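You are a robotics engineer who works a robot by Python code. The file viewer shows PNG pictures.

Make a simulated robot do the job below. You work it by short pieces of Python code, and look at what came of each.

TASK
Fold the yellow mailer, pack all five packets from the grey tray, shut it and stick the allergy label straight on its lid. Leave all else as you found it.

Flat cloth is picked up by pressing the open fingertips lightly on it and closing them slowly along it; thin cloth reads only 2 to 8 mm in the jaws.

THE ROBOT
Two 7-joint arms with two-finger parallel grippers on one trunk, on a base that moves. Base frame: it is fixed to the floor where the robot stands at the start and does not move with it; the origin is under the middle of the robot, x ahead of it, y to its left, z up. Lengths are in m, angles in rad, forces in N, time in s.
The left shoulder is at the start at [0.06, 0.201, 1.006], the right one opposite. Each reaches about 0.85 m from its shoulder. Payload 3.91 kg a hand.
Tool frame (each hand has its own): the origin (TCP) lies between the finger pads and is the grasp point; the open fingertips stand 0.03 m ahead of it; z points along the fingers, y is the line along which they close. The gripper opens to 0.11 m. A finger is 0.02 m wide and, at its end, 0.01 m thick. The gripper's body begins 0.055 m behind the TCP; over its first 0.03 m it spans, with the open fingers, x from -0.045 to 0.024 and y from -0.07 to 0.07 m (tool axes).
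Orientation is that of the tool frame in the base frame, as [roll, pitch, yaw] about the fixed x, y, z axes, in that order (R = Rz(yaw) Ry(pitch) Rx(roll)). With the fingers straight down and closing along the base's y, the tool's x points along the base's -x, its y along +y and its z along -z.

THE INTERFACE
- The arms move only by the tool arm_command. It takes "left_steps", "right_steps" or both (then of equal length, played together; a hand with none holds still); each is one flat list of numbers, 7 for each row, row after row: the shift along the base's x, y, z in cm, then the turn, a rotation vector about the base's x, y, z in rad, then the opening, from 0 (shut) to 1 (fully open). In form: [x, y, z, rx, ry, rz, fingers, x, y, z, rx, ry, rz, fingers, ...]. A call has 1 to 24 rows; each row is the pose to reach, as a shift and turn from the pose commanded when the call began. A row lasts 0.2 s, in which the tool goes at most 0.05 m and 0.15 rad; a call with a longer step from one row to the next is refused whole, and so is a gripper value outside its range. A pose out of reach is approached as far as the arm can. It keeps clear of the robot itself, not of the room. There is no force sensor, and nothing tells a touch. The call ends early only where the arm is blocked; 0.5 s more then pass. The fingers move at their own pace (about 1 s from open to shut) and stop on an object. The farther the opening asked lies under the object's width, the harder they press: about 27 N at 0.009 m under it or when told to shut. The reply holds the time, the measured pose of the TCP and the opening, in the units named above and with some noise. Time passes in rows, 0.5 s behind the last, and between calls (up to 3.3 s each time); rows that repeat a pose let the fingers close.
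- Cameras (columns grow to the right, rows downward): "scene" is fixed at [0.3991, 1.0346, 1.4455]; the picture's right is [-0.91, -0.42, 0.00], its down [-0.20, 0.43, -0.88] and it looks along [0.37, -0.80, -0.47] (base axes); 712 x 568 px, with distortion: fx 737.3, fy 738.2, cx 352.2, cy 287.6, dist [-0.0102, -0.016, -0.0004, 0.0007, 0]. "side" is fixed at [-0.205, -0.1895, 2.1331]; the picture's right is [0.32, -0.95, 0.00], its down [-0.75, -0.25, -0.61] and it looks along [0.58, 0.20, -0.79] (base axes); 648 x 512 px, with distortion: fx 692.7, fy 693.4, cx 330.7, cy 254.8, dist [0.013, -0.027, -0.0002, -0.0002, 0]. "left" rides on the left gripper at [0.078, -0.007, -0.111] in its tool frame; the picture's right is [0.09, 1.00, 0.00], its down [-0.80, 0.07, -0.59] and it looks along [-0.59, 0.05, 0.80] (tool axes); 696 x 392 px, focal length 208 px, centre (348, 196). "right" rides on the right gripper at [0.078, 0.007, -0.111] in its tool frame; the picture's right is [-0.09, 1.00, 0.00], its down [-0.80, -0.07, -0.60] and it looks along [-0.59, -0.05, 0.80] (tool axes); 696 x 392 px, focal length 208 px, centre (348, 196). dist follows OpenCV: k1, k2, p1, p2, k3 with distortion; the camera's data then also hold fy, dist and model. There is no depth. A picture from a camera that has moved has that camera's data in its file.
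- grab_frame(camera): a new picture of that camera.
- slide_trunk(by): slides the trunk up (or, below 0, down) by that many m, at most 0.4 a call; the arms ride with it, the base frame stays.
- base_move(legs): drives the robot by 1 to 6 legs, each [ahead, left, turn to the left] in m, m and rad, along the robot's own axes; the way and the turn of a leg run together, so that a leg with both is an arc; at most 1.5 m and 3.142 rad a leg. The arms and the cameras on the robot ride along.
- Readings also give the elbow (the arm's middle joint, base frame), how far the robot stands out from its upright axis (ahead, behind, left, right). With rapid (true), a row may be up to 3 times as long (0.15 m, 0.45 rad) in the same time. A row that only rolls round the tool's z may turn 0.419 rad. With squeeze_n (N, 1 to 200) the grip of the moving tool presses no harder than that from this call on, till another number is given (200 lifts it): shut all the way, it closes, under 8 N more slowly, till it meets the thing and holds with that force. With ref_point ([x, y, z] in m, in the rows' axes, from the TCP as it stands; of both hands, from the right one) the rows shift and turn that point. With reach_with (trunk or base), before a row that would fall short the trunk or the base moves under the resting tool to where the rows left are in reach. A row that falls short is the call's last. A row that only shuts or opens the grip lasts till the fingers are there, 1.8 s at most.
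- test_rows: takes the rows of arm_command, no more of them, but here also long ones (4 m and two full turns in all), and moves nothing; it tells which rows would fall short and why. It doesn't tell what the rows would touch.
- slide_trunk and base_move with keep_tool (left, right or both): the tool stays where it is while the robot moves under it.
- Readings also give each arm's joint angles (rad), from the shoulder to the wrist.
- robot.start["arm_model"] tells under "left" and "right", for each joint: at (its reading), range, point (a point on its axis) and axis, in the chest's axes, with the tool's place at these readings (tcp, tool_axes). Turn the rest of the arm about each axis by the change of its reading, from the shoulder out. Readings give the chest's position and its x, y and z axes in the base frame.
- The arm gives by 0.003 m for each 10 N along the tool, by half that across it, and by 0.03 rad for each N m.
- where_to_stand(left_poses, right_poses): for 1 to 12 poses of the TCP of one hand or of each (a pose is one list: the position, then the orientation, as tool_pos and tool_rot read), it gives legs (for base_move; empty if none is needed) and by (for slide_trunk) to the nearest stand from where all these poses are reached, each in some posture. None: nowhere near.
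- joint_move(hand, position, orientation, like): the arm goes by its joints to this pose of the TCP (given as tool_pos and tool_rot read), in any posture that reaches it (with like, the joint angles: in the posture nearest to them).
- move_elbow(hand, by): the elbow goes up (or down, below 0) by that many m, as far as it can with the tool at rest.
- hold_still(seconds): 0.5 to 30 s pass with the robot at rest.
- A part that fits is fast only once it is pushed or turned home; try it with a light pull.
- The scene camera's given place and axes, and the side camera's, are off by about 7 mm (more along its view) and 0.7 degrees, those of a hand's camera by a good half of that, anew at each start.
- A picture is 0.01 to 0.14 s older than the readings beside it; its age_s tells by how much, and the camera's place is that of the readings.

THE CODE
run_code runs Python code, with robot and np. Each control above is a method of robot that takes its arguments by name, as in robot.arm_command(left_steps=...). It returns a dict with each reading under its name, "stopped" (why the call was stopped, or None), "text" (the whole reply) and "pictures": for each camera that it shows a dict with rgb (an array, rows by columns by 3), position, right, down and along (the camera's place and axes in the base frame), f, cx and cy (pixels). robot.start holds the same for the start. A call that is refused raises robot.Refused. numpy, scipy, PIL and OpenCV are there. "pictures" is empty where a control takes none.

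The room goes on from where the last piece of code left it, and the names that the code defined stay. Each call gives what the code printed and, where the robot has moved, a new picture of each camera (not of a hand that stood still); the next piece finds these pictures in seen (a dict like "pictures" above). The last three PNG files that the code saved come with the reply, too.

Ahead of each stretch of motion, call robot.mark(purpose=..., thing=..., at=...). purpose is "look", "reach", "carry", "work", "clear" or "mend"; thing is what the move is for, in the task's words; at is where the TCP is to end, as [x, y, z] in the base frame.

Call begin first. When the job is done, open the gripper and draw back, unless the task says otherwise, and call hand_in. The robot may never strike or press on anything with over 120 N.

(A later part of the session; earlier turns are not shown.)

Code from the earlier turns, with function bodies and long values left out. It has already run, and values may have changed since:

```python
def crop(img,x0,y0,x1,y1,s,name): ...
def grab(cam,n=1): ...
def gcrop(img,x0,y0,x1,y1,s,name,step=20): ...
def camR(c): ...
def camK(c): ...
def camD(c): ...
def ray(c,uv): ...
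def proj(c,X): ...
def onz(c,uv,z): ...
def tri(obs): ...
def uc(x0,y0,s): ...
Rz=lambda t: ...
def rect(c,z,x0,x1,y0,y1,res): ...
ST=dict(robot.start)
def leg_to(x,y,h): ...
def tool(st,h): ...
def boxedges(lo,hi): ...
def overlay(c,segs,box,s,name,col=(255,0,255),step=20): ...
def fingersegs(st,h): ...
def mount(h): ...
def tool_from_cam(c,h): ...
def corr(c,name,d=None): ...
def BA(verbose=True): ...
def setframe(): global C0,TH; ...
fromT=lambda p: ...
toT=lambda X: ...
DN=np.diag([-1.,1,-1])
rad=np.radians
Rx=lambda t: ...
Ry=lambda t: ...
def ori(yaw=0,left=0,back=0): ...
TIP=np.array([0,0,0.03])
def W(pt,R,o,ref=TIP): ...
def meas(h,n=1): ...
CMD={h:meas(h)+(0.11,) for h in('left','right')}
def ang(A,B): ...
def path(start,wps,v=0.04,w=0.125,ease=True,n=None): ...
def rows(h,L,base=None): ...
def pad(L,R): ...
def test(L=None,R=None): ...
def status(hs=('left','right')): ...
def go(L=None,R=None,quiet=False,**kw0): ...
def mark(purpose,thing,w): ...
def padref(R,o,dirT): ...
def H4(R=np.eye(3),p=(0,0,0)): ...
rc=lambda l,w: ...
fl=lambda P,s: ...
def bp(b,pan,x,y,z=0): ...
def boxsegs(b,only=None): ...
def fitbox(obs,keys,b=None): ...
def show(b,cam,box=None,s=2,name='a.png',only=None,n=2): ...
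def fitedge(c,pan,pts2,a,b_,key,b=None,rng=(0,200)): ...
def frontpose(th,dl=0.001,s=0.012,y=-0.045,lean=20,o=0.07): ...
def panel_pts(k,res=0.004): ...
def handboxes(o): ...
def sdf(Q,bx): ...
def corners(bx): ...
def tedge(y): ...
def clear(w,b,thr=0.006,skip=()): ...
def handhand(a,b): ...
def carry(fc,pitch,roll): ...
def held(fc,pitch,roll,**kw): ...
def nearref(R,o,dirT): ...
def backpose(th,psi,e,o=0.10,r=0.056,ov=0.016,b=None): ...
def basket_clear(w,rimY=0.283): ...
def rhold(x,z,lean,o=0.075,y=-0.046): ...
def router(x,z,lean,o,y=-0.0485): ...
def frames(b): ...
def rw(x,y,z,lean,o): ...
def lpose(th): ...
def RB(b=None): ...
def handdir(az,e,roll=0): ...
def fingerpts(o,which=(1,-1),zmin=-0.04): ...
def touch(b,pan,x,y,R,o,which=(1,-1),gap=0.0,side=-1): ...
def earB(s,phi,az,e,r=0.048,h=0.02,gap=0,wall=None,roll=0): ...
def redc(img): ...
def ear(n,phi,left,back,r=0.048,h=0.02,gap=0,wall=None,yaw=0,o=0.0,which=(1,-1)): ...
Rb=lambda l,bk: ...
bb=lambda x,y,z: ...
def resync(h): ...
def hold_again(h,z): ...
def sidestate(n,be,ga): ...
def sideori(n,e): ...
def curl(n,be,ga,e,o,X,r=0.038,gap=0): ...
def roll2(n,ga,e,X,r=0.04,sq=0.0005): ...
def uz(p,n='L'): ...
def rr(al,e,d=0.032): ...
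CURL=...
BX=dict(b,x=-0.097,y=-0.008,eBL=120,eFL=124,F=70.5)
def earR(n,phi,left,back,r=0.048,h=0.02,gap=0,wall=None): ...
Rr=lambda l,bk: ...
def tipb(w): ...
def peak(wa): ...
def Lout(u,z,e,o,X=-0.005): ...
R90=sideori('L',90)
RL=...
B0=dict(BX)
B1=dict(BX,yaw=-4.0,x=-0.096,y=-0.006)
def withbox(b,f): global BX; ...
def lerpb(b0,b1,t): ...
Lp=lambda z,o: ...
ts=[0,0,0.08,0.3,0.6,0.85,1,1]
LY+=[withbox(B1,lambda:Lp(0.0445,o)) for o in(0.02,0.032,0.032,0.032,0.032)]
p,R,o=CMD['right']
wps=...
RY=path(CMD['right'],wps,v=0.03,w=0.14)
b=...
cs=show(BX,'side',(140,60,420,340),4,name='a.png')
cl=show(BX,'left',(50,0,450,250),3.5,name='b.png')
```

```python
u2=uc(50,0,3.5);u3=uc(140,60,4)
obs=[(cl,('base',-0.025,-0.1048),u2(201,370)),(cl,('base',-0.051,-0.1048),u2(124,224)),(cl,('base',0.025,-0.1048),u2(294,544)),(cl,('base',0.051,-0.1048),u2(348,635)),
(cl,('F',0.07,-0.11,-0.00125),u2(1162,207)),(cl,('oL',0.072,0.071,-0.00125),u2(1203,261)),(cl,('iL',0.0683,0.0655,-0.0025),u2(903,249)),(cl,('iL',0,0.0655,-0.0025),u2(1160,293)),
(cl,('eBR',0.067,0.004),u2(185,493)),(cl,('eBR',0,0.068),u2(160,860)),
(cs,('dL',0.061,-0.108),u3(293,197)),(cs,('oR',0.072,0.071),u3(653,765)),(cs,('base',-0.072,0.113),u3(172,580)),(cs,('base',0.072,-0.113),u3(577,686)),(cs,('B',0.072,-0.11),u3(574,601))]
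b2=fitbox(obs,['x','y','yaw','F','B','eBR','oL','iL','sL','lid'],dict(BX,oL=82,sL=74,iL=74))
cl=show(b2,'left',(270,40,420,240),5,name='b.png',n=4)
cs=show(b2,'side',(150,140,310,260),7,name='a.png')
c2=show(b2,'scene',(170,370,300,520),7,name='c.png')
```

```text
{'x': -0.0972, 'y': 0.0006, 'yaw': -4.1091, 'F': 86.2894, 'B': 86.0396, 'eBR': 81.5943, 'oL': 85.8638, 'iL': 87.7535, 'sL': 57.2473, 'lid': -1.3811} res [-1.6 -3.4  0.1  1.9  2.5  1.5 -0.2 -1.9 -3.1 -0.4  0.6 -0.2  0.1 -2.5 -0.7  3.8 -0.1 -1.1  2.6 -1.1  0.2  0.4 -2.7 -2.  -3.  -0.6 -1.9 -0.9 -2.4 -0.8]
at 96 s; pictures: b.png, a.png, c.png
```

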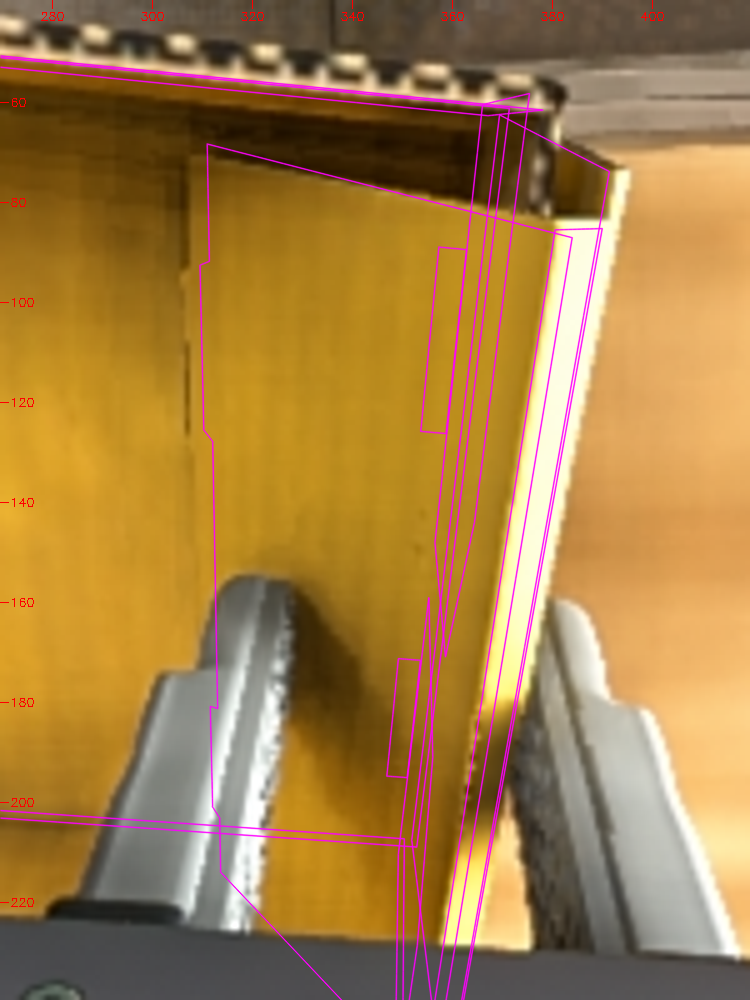

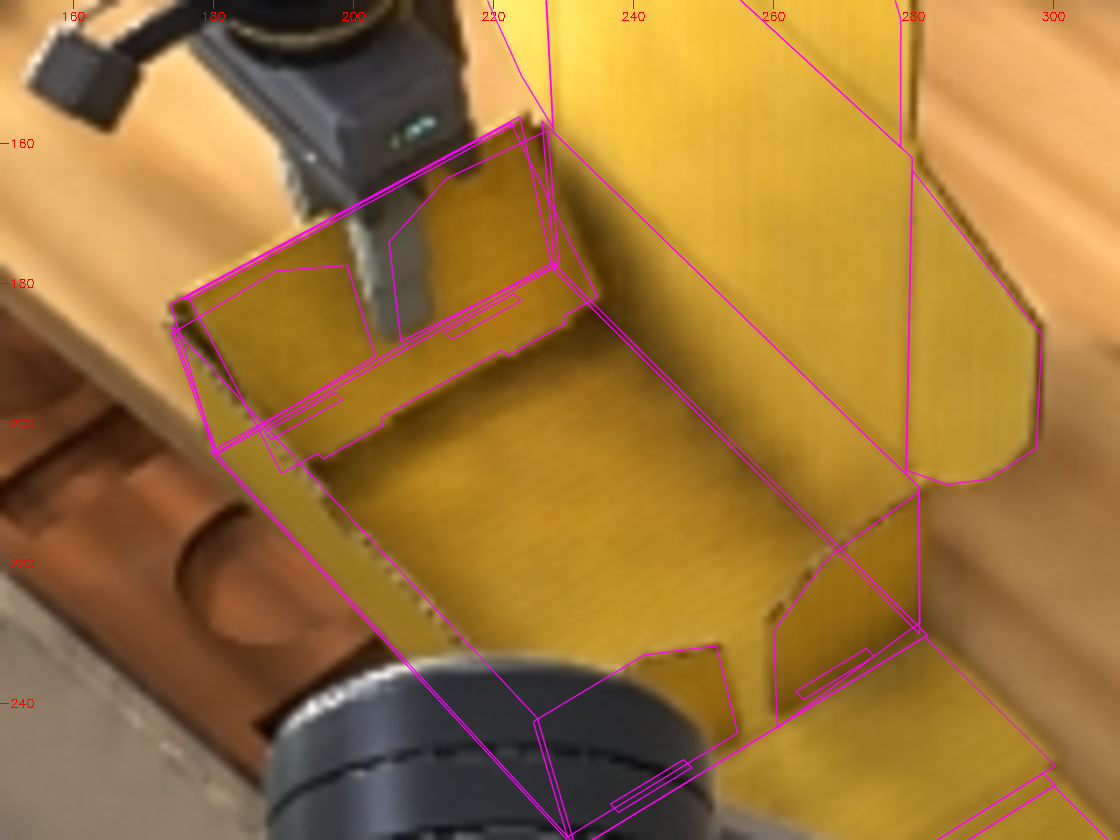

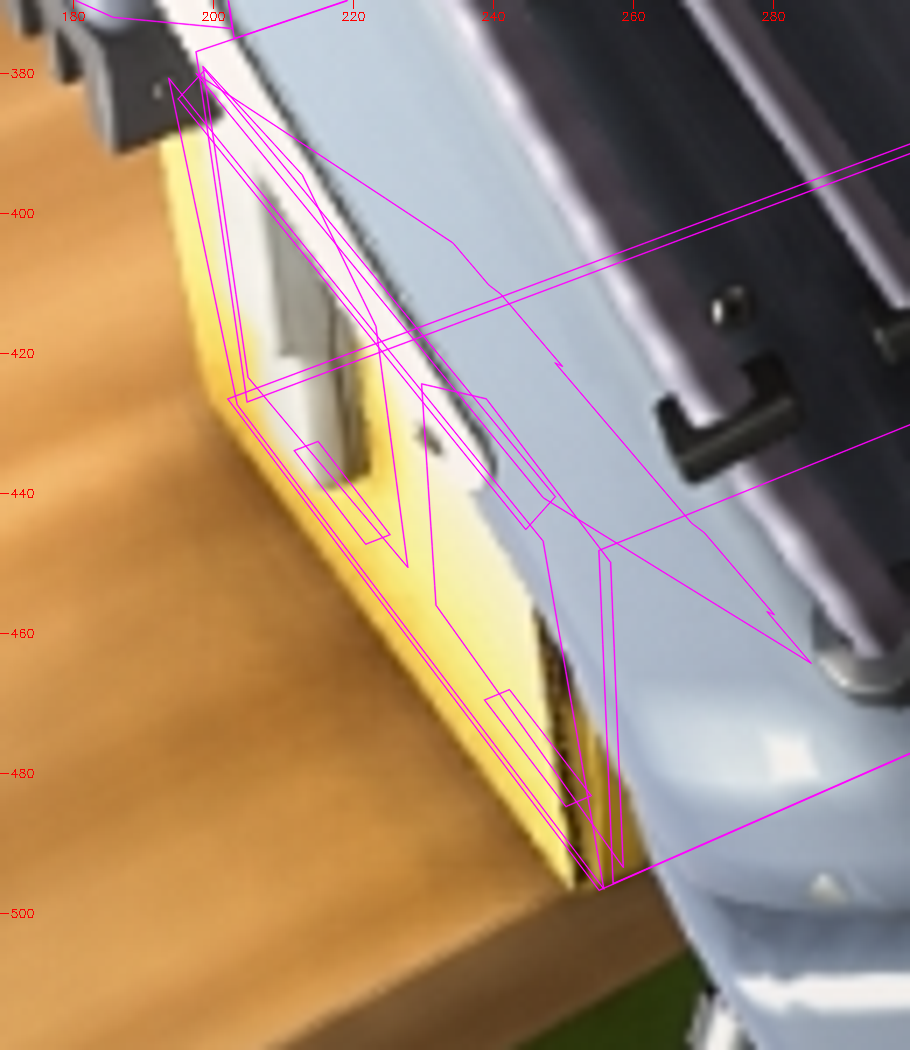

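```python
u4=uc(170,370,7);u5=uc(270,40,5)
obs2=obs+[(c2,('oL',0,0.071,-0.0025),u4(574,889)),(c2,('oL',0,-0.071,-0.0025),u4(208,398)),(cl,('oL',0.072,0.071,-0.0025),u5(629,171)),(cl,('sL',0,0.066,-0.0025),u5(612,219))]
b3=fitbox(obs2,['x','y','z','roll','yaw','F','B','eBR','oL','iL','sL','lid'],b2)
b4=fitbox(obs2,['x','y','z','roll','pitch','yaw','F','B','eBR','oL','iL','sL','lid'],b2)
cl=show(b3,'left',(270,40,420,240),5,name='b.png',n=4)
cr=show(b3,'right',(340,40,600,240),5,name='a.png',n=4)
p,R=meas('left');o=ST['left_opening']
print(withbox(b3,lambda:(uz(p+R@[0,-o/2,0.03]),uz(p+R@[0,o/2,0.03]))))
```

```text
{'x': -0.0974, 'y': 0.0014, 'z': 0.0013, 'roll': 0.0882, 'yaw': -4.015, 'F': 86.6028, 'B': 86.4404, 'eBR': 81.5025, 'oL': 87.0162, 'iL': 96.194, 'sL': 48.212, 'lid': -2.3066} res [-2.  -3.1 -0.6  2.   2.4  2.  -0.3 -1.3 -1.5 -0.2 -0.5 -1.   0.1 -2.9 -0.6  3.6 -0.1 -0.8  1.8 -0.4 -0.1 -0.2 -2.9 -2.5 -3.4 -1.1 -2.1 -1.4 -2.8 -1.2  1.7
  0.4  1.6  1.2  0.1 -0.4  0.8  2.1]
{'x': -0.0965, 'y': 0.0007, 'z': 0.0002, 'roll': -0.1223, 'pitch': -1.4313, 'yaw': -4.5096, 'F': 86.5404, 'B': 84.4429, 'eBR': 83.6068, 'oL': 86.7515, 'iL': 93.3548, 'sL': 50.5647, 'lid': 0.055} res [-0.9 -3.5  1.9  1.8  1.6  1.9 -1.7 -1.  -1.7 -0.2 -0.4 -1.2  0.1 -1.6 -0.5  2.6 -0.  -0.2 -0.1  1.1 -0.1 -0.1 -2.8 -2.4 -2.5 -0.6 -1.9 -1.4 -2.3 -1.4  1.
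  1.6  1.8 -0.2  0.  -0.5  0.8  1.6]
(array([-0.004, -0.027,  0.045]), array([-0.004,  0.005,  0.045]))
at 96 s; pictures: b.png, a.png
```

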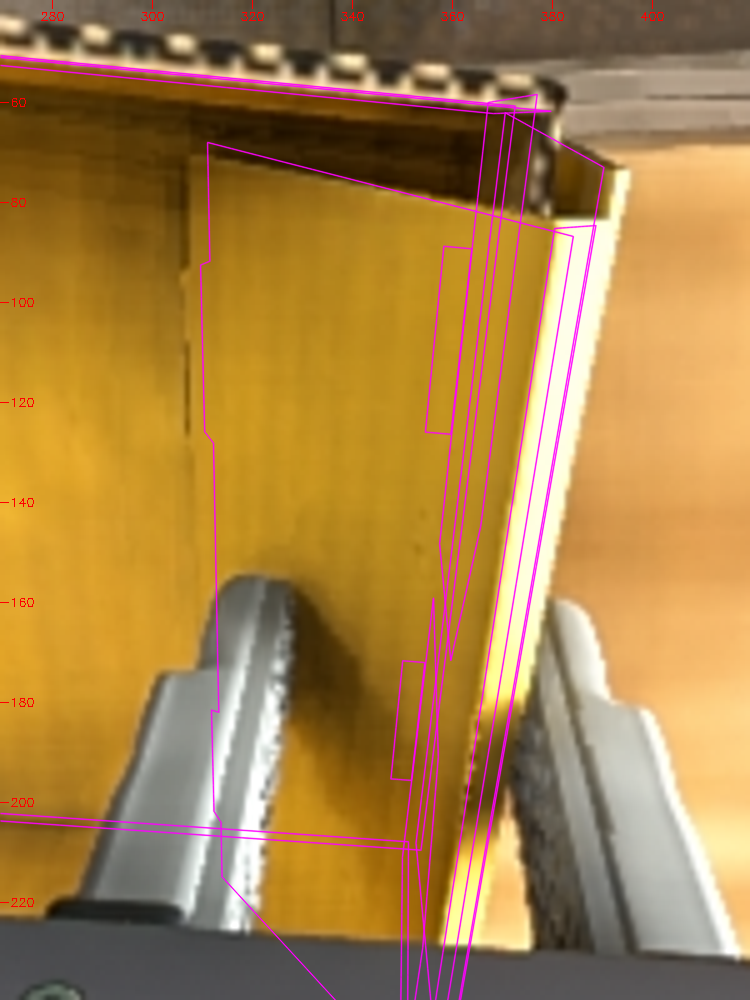

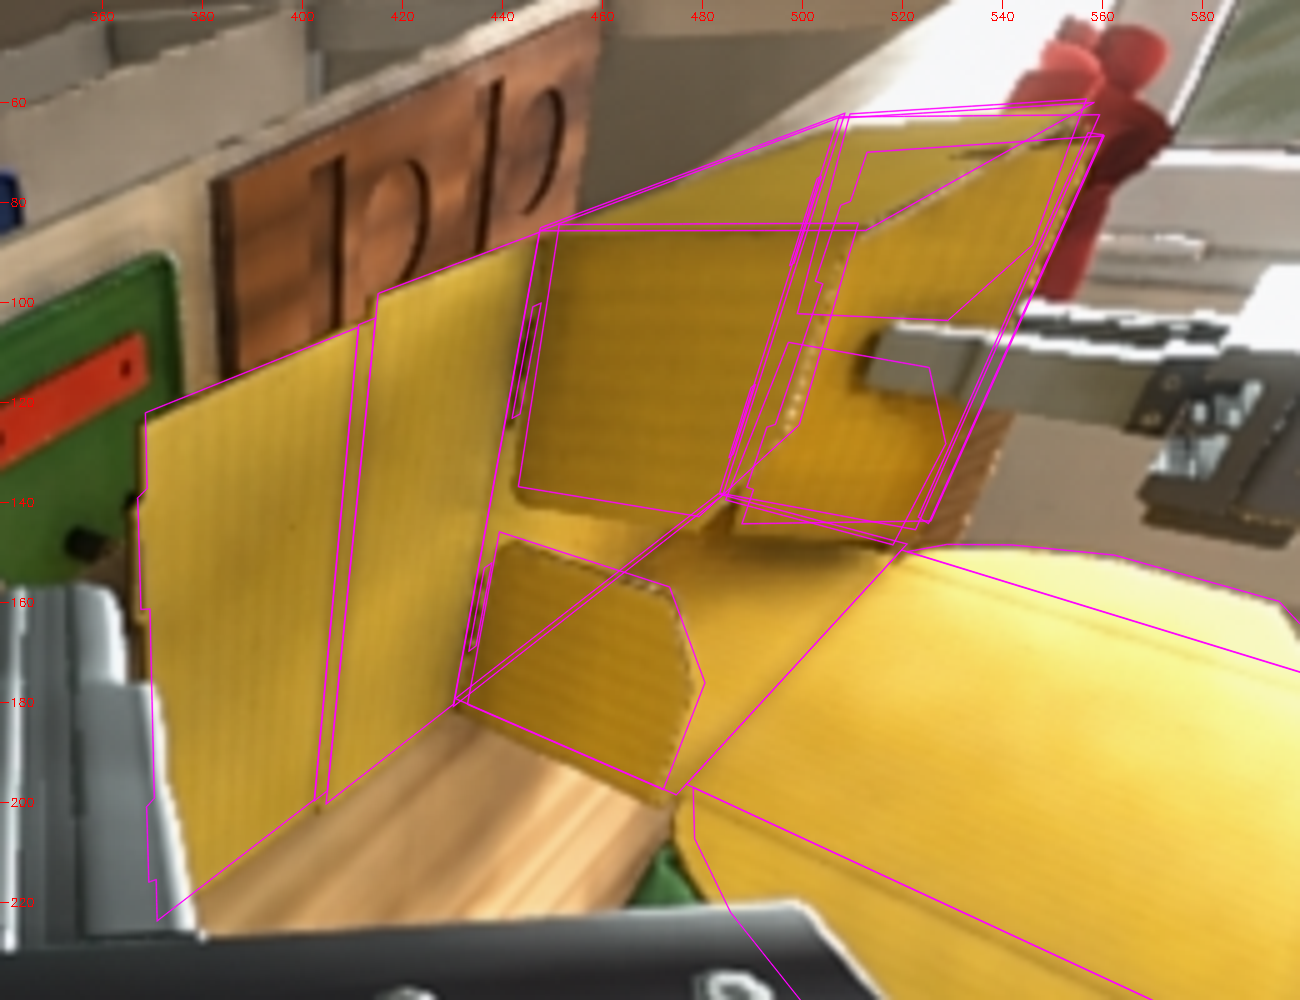

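```python
BX.update({k:b3[k] for k in('x','y','yaw','F','B','eBR','oL','iL','sL','lid')});BX['eFR']=85
def palm(n,lam,rho,o,zp,pu=0.00125,Xt=0.045,dz=0):
    "outer pad on the wall's top outer edge; palm edge zp above it (along the rolled up-axis)"
    s=1 if n=='L' else -1
    Rl=Rx(s*rad(rho));R=Rl@Ry(-rad(lam))@DN
    P=np.array([0,s*(0.113+pu),0.072])
    E=P+Rl@[0,-s*o/2,zp]            # middle of the palm's edge
    tcp=E-R@[0.024,0,-0.055]
    tcp[0]+=Xt-(tcp+R@TIP)[0];tcp[2]+=dz
    return (bb(*tcp),RB()@R,o)
def rep(w,n='L'):
    s=1 if n=='L' else -1;p,R,o=w
    return 'in',uz(p+R@[0.01,-s*o/2,0.03]),'inlow',uz(p+R@[0.01,-s*(o/2+.01),0.03])[2],'out',uz(p+R@[0.01,s*o/2,0.03]),'palm',uz(p+R@[0.024,0,-0.055])
A_=[(5,0,0.040,0.054,0.007,0.0),(12,1,0.048,0.046,0.0075,0.008),(19.5,2,0.054,0.037,0.0075,0.018),(27,3,0.060,0.027,0.0075,0.029),(33.5,5,0.060,0.019,0.007,0.039),(38,7,0.056,0.014,0.006,0.045),
    (38,9.5,0.046,0.012,0.004,0.045),(38,12,0.036,0.010,0.003,0.045),(38,14,0.028,0.009,0.002,0.045),(38,15,0.0232,0.008,0.002,0.045)]
PL=[palm('L',*a) for a in A_]
for w in PL: print(*rep(w),clear(w,BX,0.006,skip=('sL',)),handhand(w,CMD['right']),basket_clear(w,0.37))
test(PL,None)
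```

```text
in [-0.01  -0.033  0.043] inlow 0.043 out [-0.01   0.007  0.043] palm [-0.031 -0.013  0.126] ['oL/f+ 2.1', 'iL/f-tip 3.9'] (0.354, 'body/f+tip') 218
in [-0.002 -0.04   0.037] inlow 0.037 out [-0.002  0.008  0.038] palm [-0.033 -0.017  0.118] ['oL/f+ 2.6', 'iL/f-tip 5.7'] (0.347, 'body/f+tip') 219
in [ 0.009 -0.045  0.032] inlow 0.031 out [0.009 0.009 0.034] palm [-0.033 -0.021  0.108] ['oL/f+ 2.6'] (0.341, 'body/f+tip') 220
in [ 0.02  -0.05   0.027] inlow 0.026 out [0.02 0.01 0.03] palm [-0.031 -0.024  0.097] ['oL/f+ 2.7'] (0.336, 'body/f+tip') 221
in [ 0.031 -0.049  0.023] inlow 0.022 out [0.031 0.011 0.028] palm [-0.028 -0.025  0.088] ['oL/f+ 2.2', 'iL/f-tip 3.7'] (0.334, 'body/f+tip') 220
in [ 0.037 -0.044  0.021] inlow 0.02 out [0.037 0.011 0.028] palm [-0.026 -0.023  0.082] ['oL/f+ 1.2', 'iL/f-tip -0.2'] (0.334, 'body/f+tip') 219
in [ 0.037 -0.034  0.019] inlow 0.017 out [0.037 0.012 0.026] palm [-0.026 -0.021  0.08 ] ['oL/f+ -0.7', 'iL/f-tip -5.3'] (0.336, 'body/f+tip') 216
in [ 0.037 -0.022  0.017] inlow 0.015 out [0.037 0.013 0.025] palm [-0.026 -0.017  0.078] ['eBL/f+ 6.0', 'oL/f+ -1.6', 'iL/f-tip -5.4', 'iL/body 4.9'] (0.338, 'body/f+tip') 213
in [ 0.037 -0.013  0.017] inlow 0.015 out [0.037 0.014 0.024] palm [-0.026 -0.014  0.077] ['eBL/f+ 5.2', 'oL/f+ -2.5', 'iL/f- -6.6', 'iL/body 4.0'] (0.339, 'body/f+tip') 211
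in [ 0.037 -0.007  0.017] inlow 0.015 out [0.037 0.015 0.023] palm [-0.026 -0.011  0.077] ['eBL/f-tip 3.1', 'oL/f+ -2.5', 'iL/f- -7.5', 'iL/body 3.0'] (0.341, 'body/f+tip') 209
every row is in reach
at 96 s; pictures: scene, side
```

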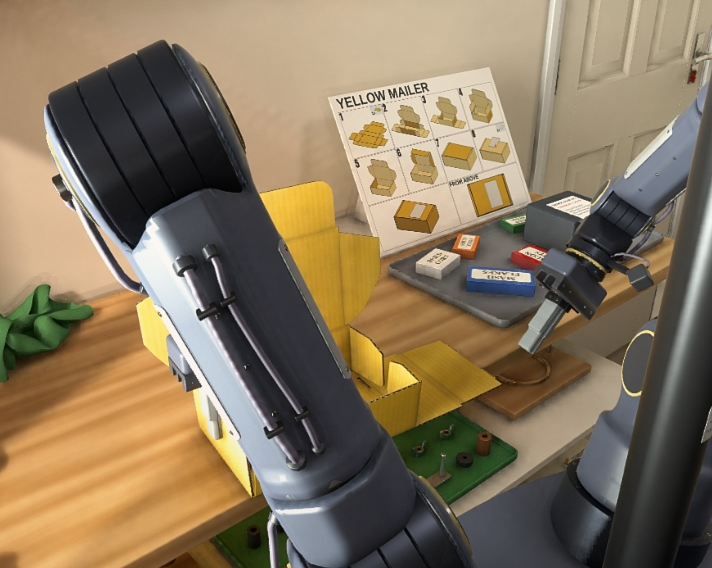

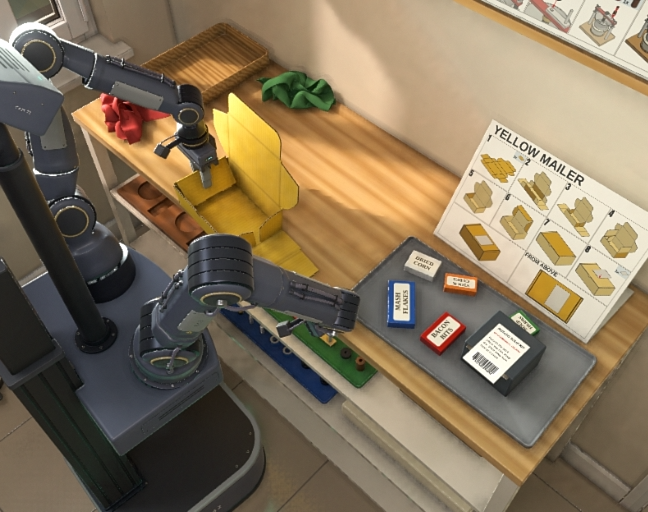

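```python
def lead(A,k=1): return [(p,R,A[min(i+k,len(A)-1)][2]) for i,(p,R,o) in enumerate(A)]
PLl=lead(PL);PLl[-2]=(*PLl[-2][:2],0.0215);PLl[-1]=(*PLl[-1][:2],0.0215)
mark('mend','left inner wall of the mailer, tabs not yet in',PLl[-1])
ok=go(PLl,None)
b=dict(BX,oL=90,sL=70,iL=110)
cl=show(b,'left',s=2,name='b.png',n=3)
cr=show(None,'right',(440,40,640,200),6,name='a.png',n=4)
c2=show(b,'scene',(130,330,400,530),4.5,name='c.png')
```

```text
t 99.0
left tip [-0.0457  0.1124  0.0279] err mm [-1.3 -0.8  1.6] rot [-0.029  0.002 -0.008] open 0.0344 q [-0.45, 0.304, -0.113, 2.402, -1.775, 0.618, 1.731] elb [-0.32  0.22  0.46]
right tip [-0.169  -0.3071  0.0296] err mm [ 0.2 -0.5 -0.4] rot [-0.004 -0.004 -0.   ] open 0.0 q [0.616, 0.201, 0.007, 2.094, 0.384, 1.087, -0.801] elb [-0.37 -0.4   0.44]
at 101 s; pictures: scene, left, side, b.png, a.png, c.png
```

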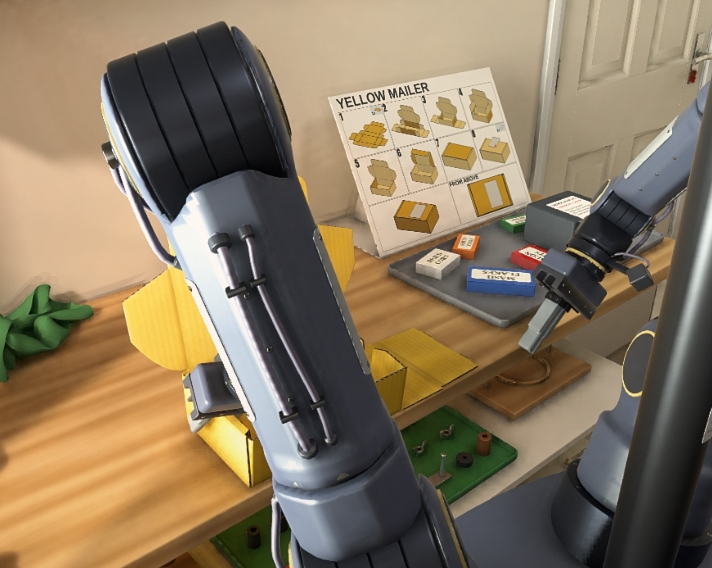

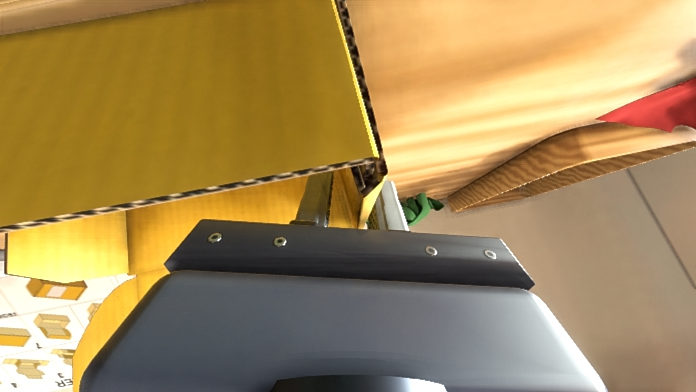

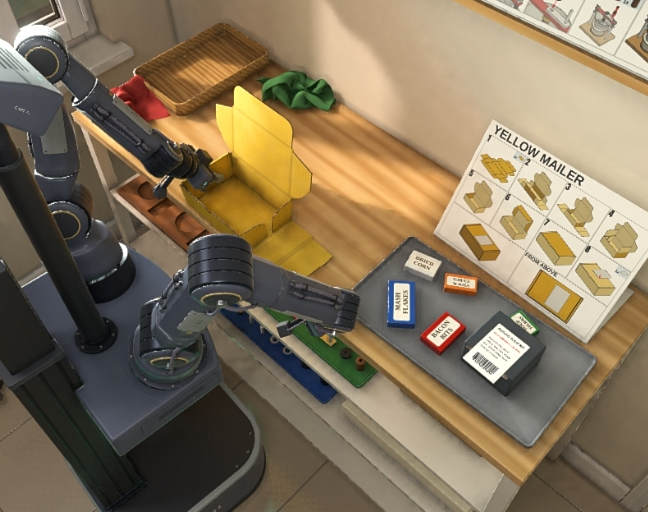

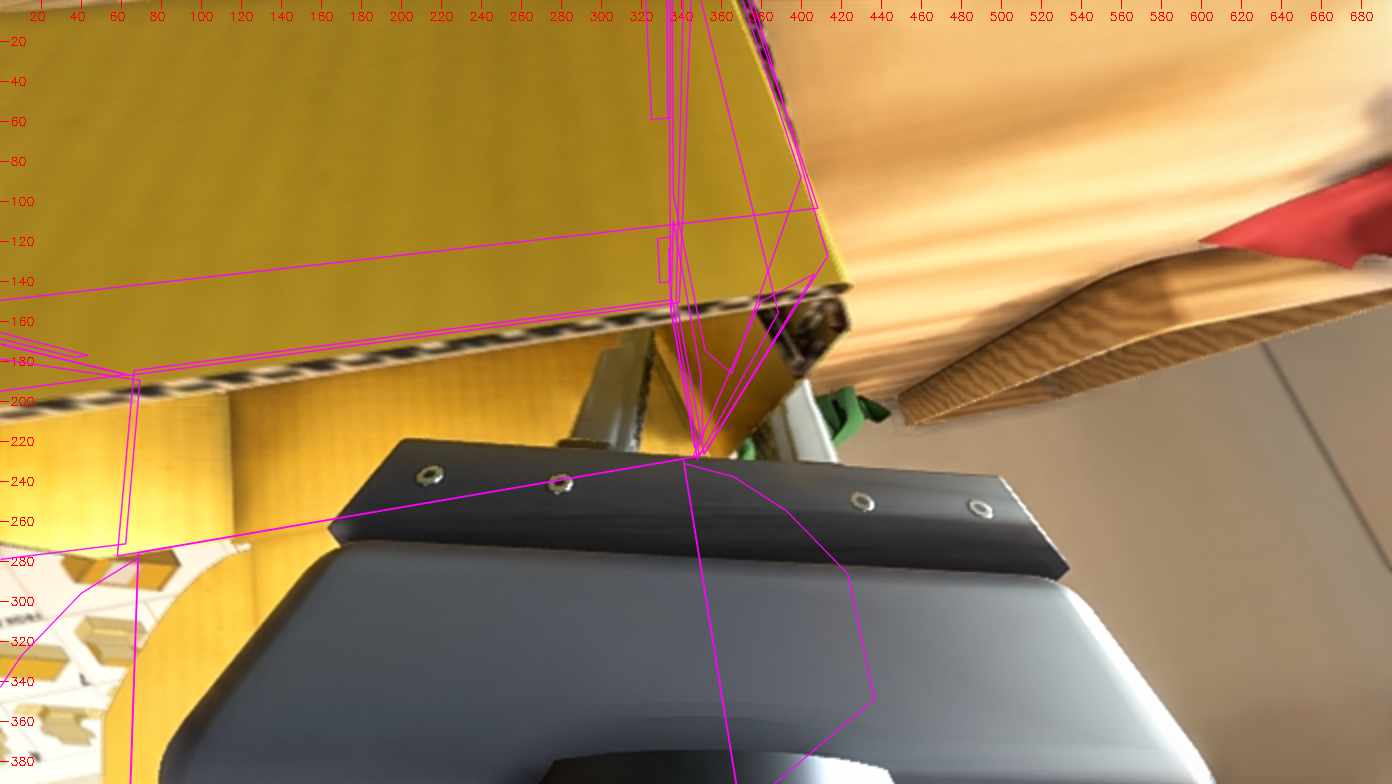

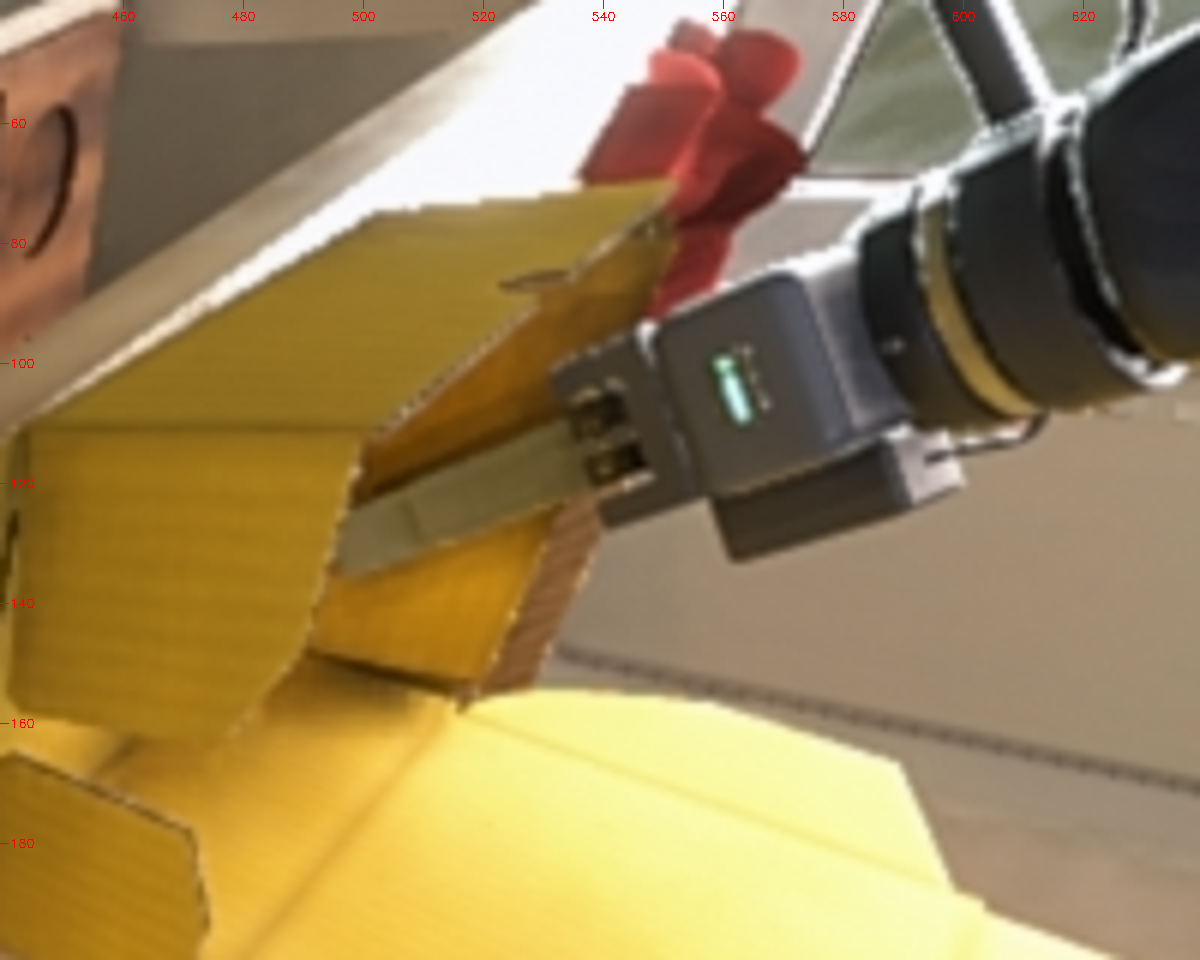

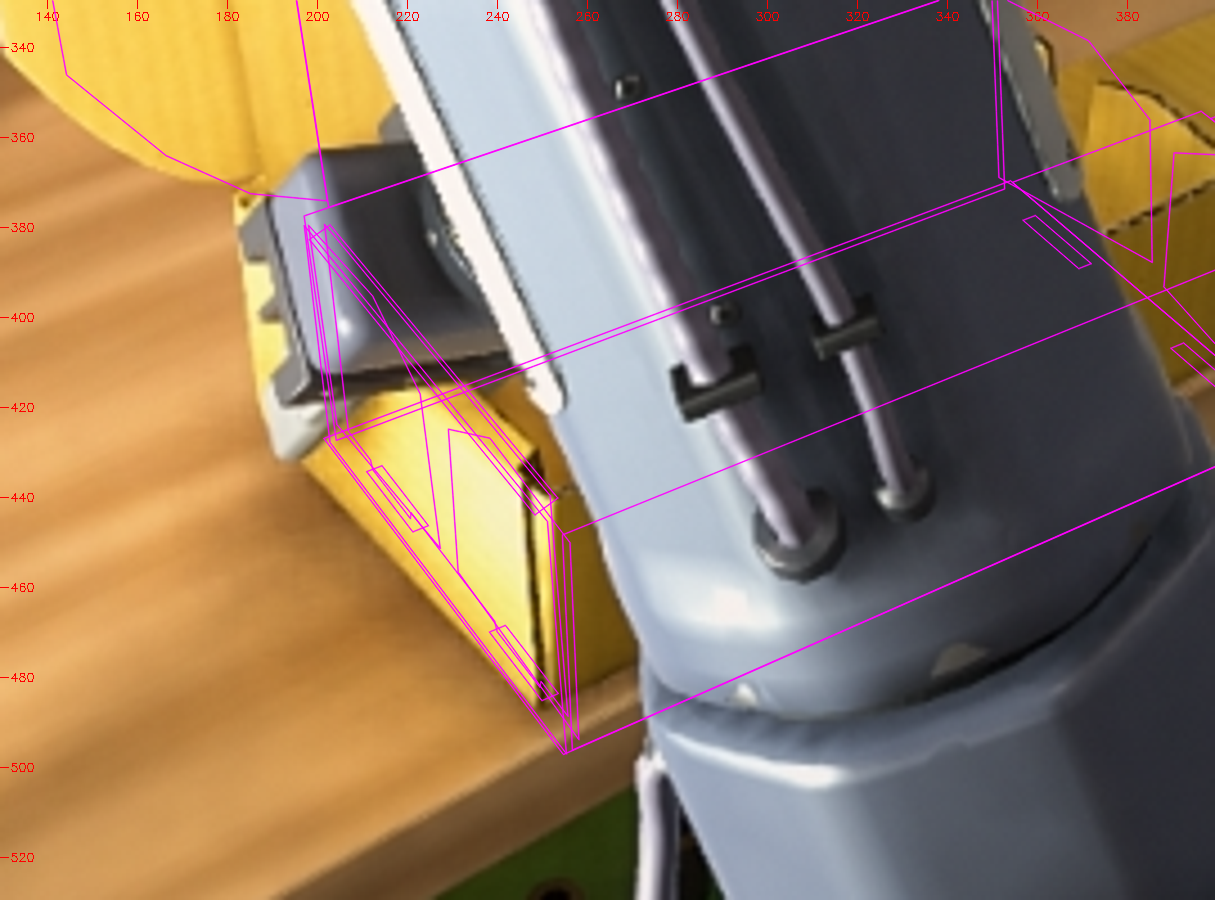

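```python
cl=show(None,'left',(270,100,470,250),6,name='b.png',n=4)
cs=show(None,'side',(150,70,350,290),5.5,name='a.png',n=4)
c2=show(None,'scene',(170,360,300,510),8,name='c.png',n=4)
cr=corr(grab('right',4),'right')
status()
```

```text
left tip [-0.0446  0.1137  0.0281] err mm [-0.2  0.5  1.8] rot [-0.013  0.003 -0.001] open 0.0344 q [-0.45, 0.304, -0.113, 2.402, -1.775, 0.618, 1.731] elb [-0.32  0.22  0.46]
right tip [-0.1687 -0.307   0.0297] err mm [ 0.4 -0.4 -0.3] rot [-0.004 -0.004 -0.   ] open 0.0 q [0.616, 0.201, 0.007, 2.094, 0.384, 1.087, -0.801] elb [-0.37 -0.4   0.44]
at 101 s; pictures: b.png, a.png, c.png
```

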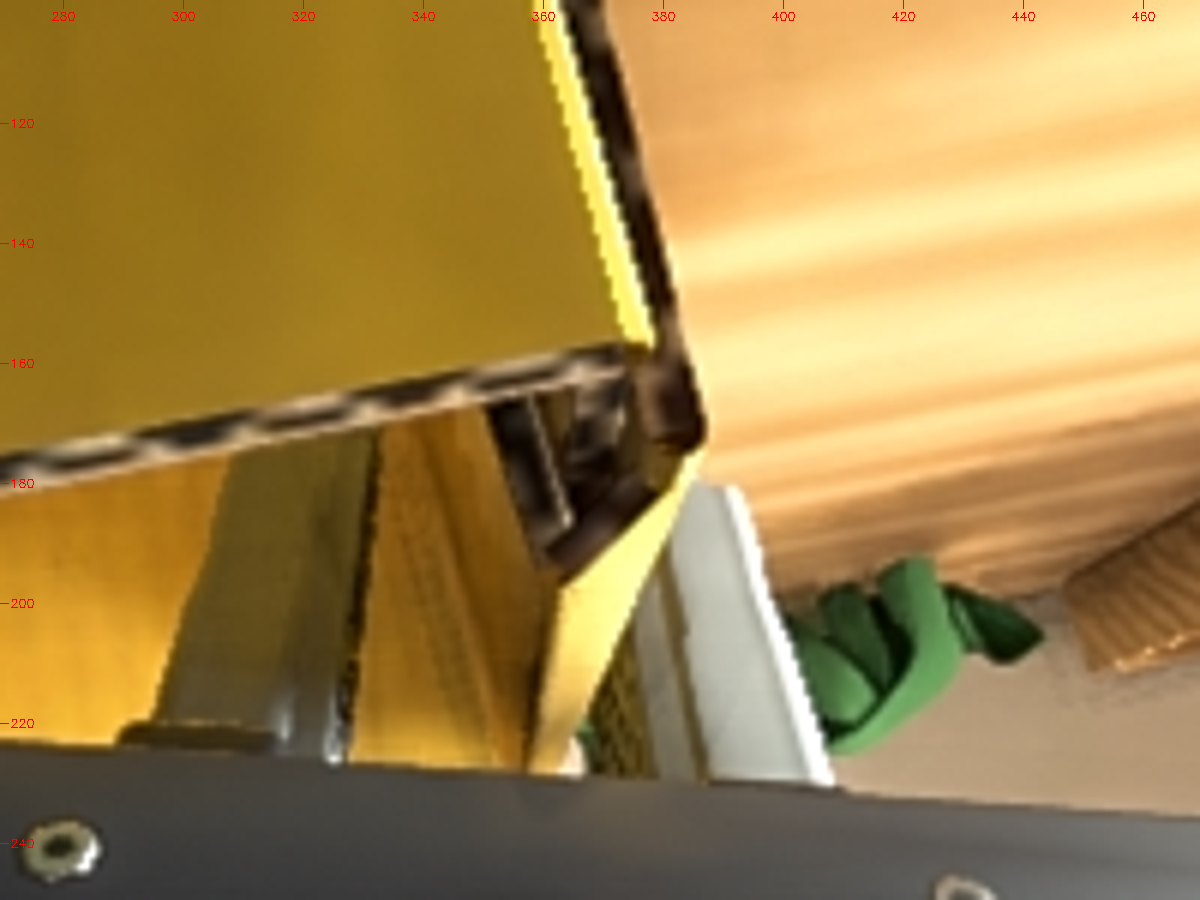

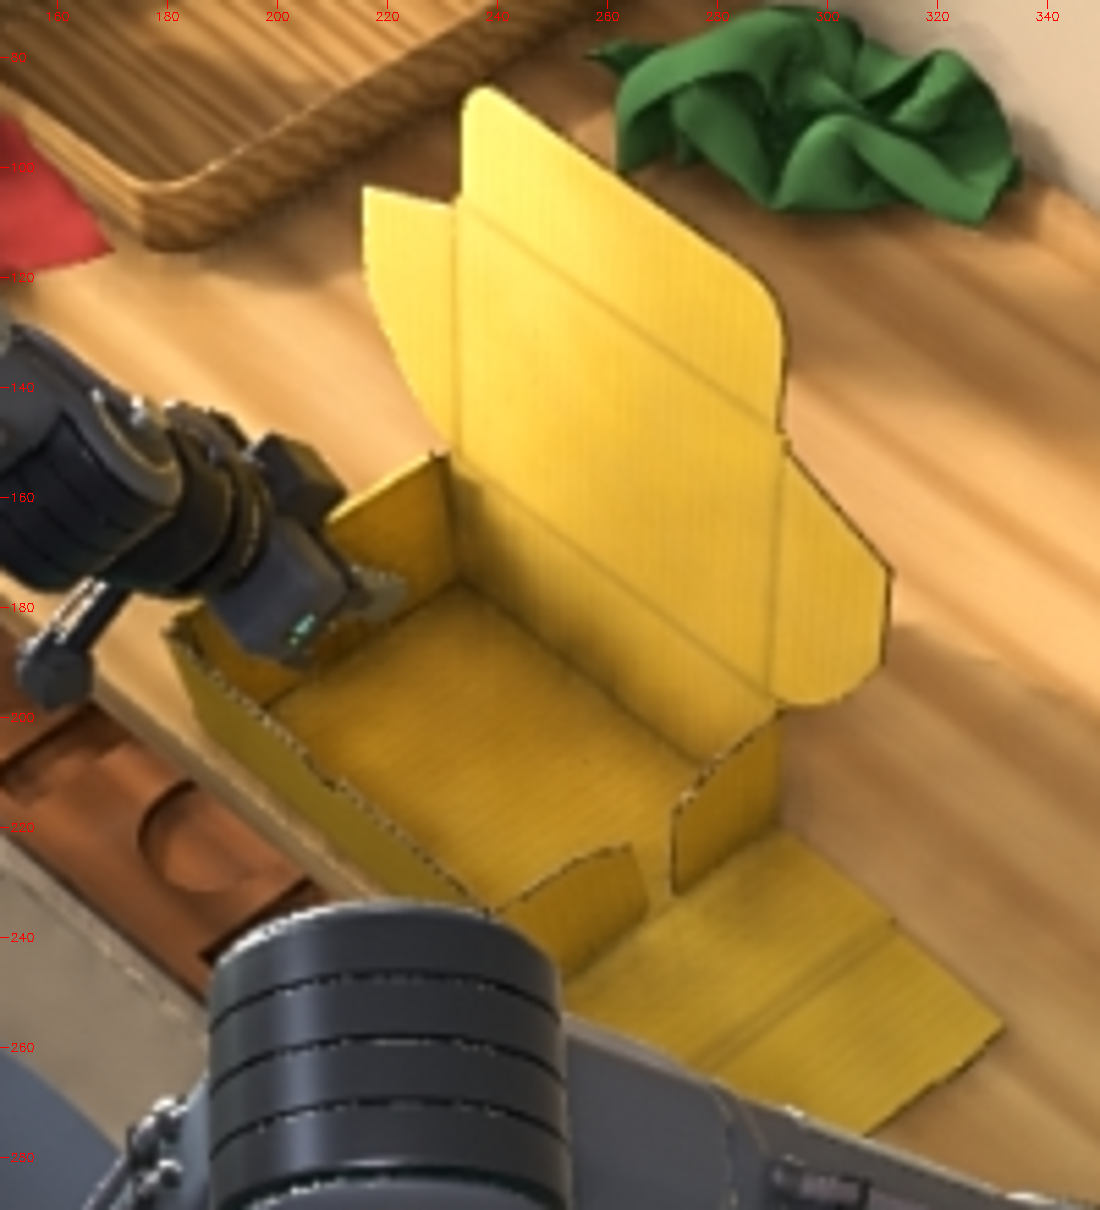

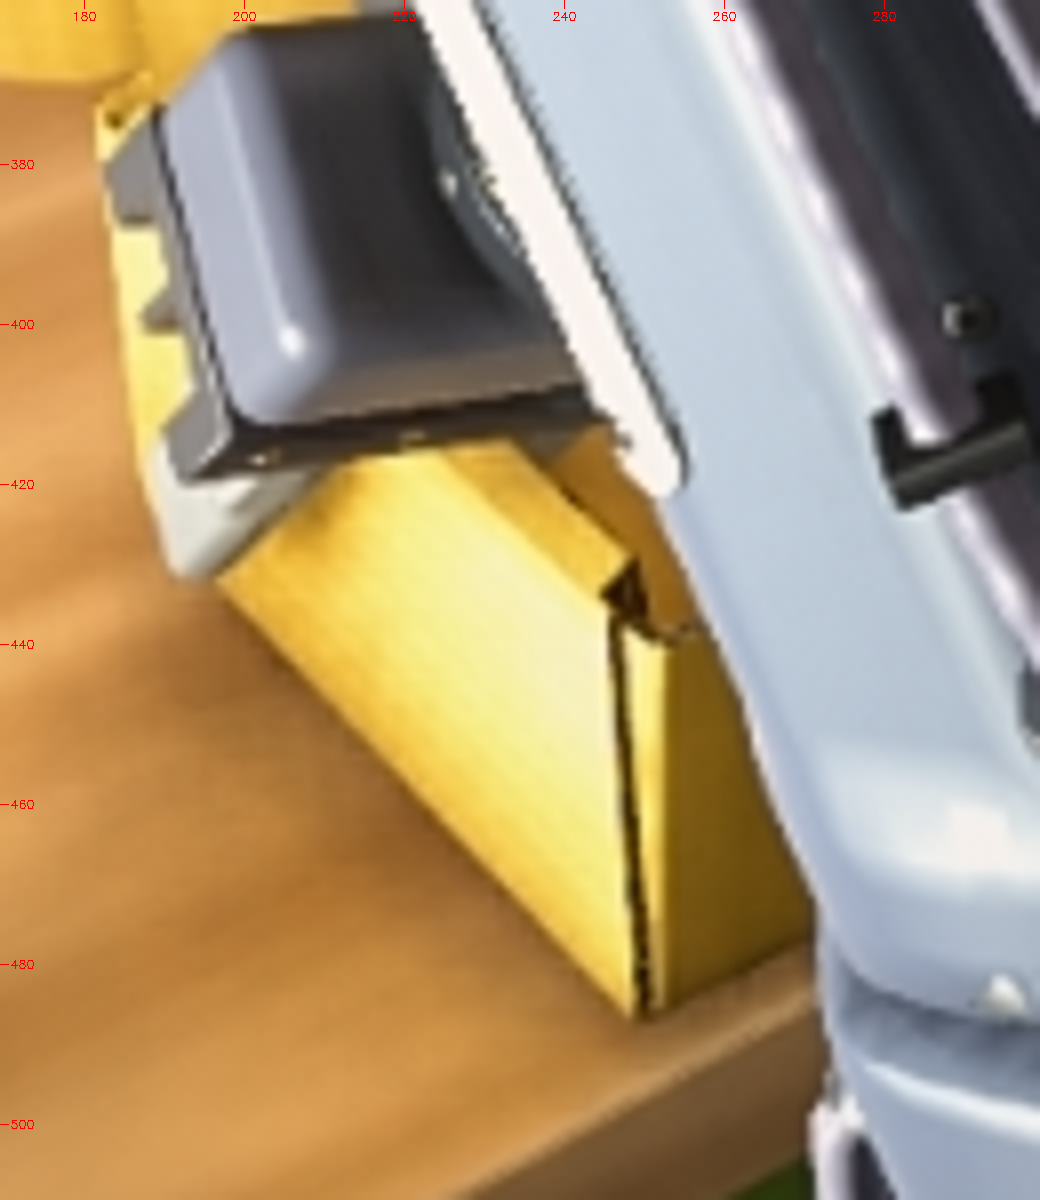

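```python
r=robot.grab_frame(camera='left');print({k:v for k,v in r.items() if k!='pictures'})
u1=uc(270,100,6);u3=uc(150,70,5.5);u4=uc(170,360,8);u5=uc(440,40,6)
obs=[(cl,('F',0.07,-0.11,-0.0025),u1(622,341)),(cl,('oL',0.072,0.071,-0.0025),u1(706,440)),(cl,('sL',0.0065,0.066,-0.0025),u1(566,584)),(cl,('sL',0,0.066,-0.0025),u1(690,470)),
(cl,('iL',0,0.0655,-0.0025),u1(537,555)),(cl,('iL',0.012,0.0655,-0.0025),u1(483,405)),
(c2,('oL',0,0.071,-0.0025),u4(638,1020)),(c2,('oL',0.072,0.071,-0.0025),u4(610,612)),(c2,('F',0.07,-0.11,-0.0025),u4(668,643)),(c2,('oL',0.072,-0.071,-0.0025),u4(97,110)),
(cs,('dL',0.061,-0.108),u3(364,186)),(cs,('oR',0.072,0.071),u3(895,920)),(cs,('iR',0.0683,0.0655),u3(1003,1023)),(cs,('base',0.072,-0.113),u3(778,827)),(cs,('B',0.072,-0.11),u3(781,712)),(cs,('F',0.07,-0.11),u3(170,634)),
(cs,('eBR',0.067,0.004),u3(676,893)),(cs,('eFR',0.067,-0.052),u3(630,847)),(cs,('dR',0.061,0.108),u3(892,572))]
obs=[o for i,o in enumerate(obs) if i!=5]
b5=fitbox(obs,['x','y','z','roll','pitch','yaw','F','B','eBR','eFR','oL','sL','iL','lid'],dict(BX,yaw=5,x=-0.075,y=0.005,oL=90,sL=48,iL=130))
cl=show(b5,'left',(270,100,470,250),6,name='b.png',n=4)
cs=show(b5,'side',(150,70,350,290),5.5,name='a.png',n=4)
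c2=show(b5,'scene',(170,360,300,510),8,name='c.png',n=4)
```

```text
{'stopped': None, 'text': 'taken', 'taken': ''}
{'x': -0.0695, 'y': 0.0034, 'z': -0.0, 'roll': 0.4618, 'pitch': -1.3113, 'yaw': 1.219, 'F': 87.5399, 'B': 82.4564, 'eBR': 82.7104, 'eFR': 87.6461, 'oL': 90.4056, 'sL': 59.6908, 'iL': 170.1676, 'lid': 0.0475} res [-0.6 -0.7  0.4 -2.4  1.4  0.4 -1.1  4.  -0.6 -0.5 -0.7  0.8  0.1  1.  -1.5 -0.1  1.3  1.3  0.3 -0.2 -0.4 -0.5  0.5  0.1  0.5 -0.5 -0.1 -1.3  0.7 -1.3 -0.5
  0.8  0.2 -0.3 -0.1  0.5]
at 101 s; pictures: b.png, a.png, c.png
```

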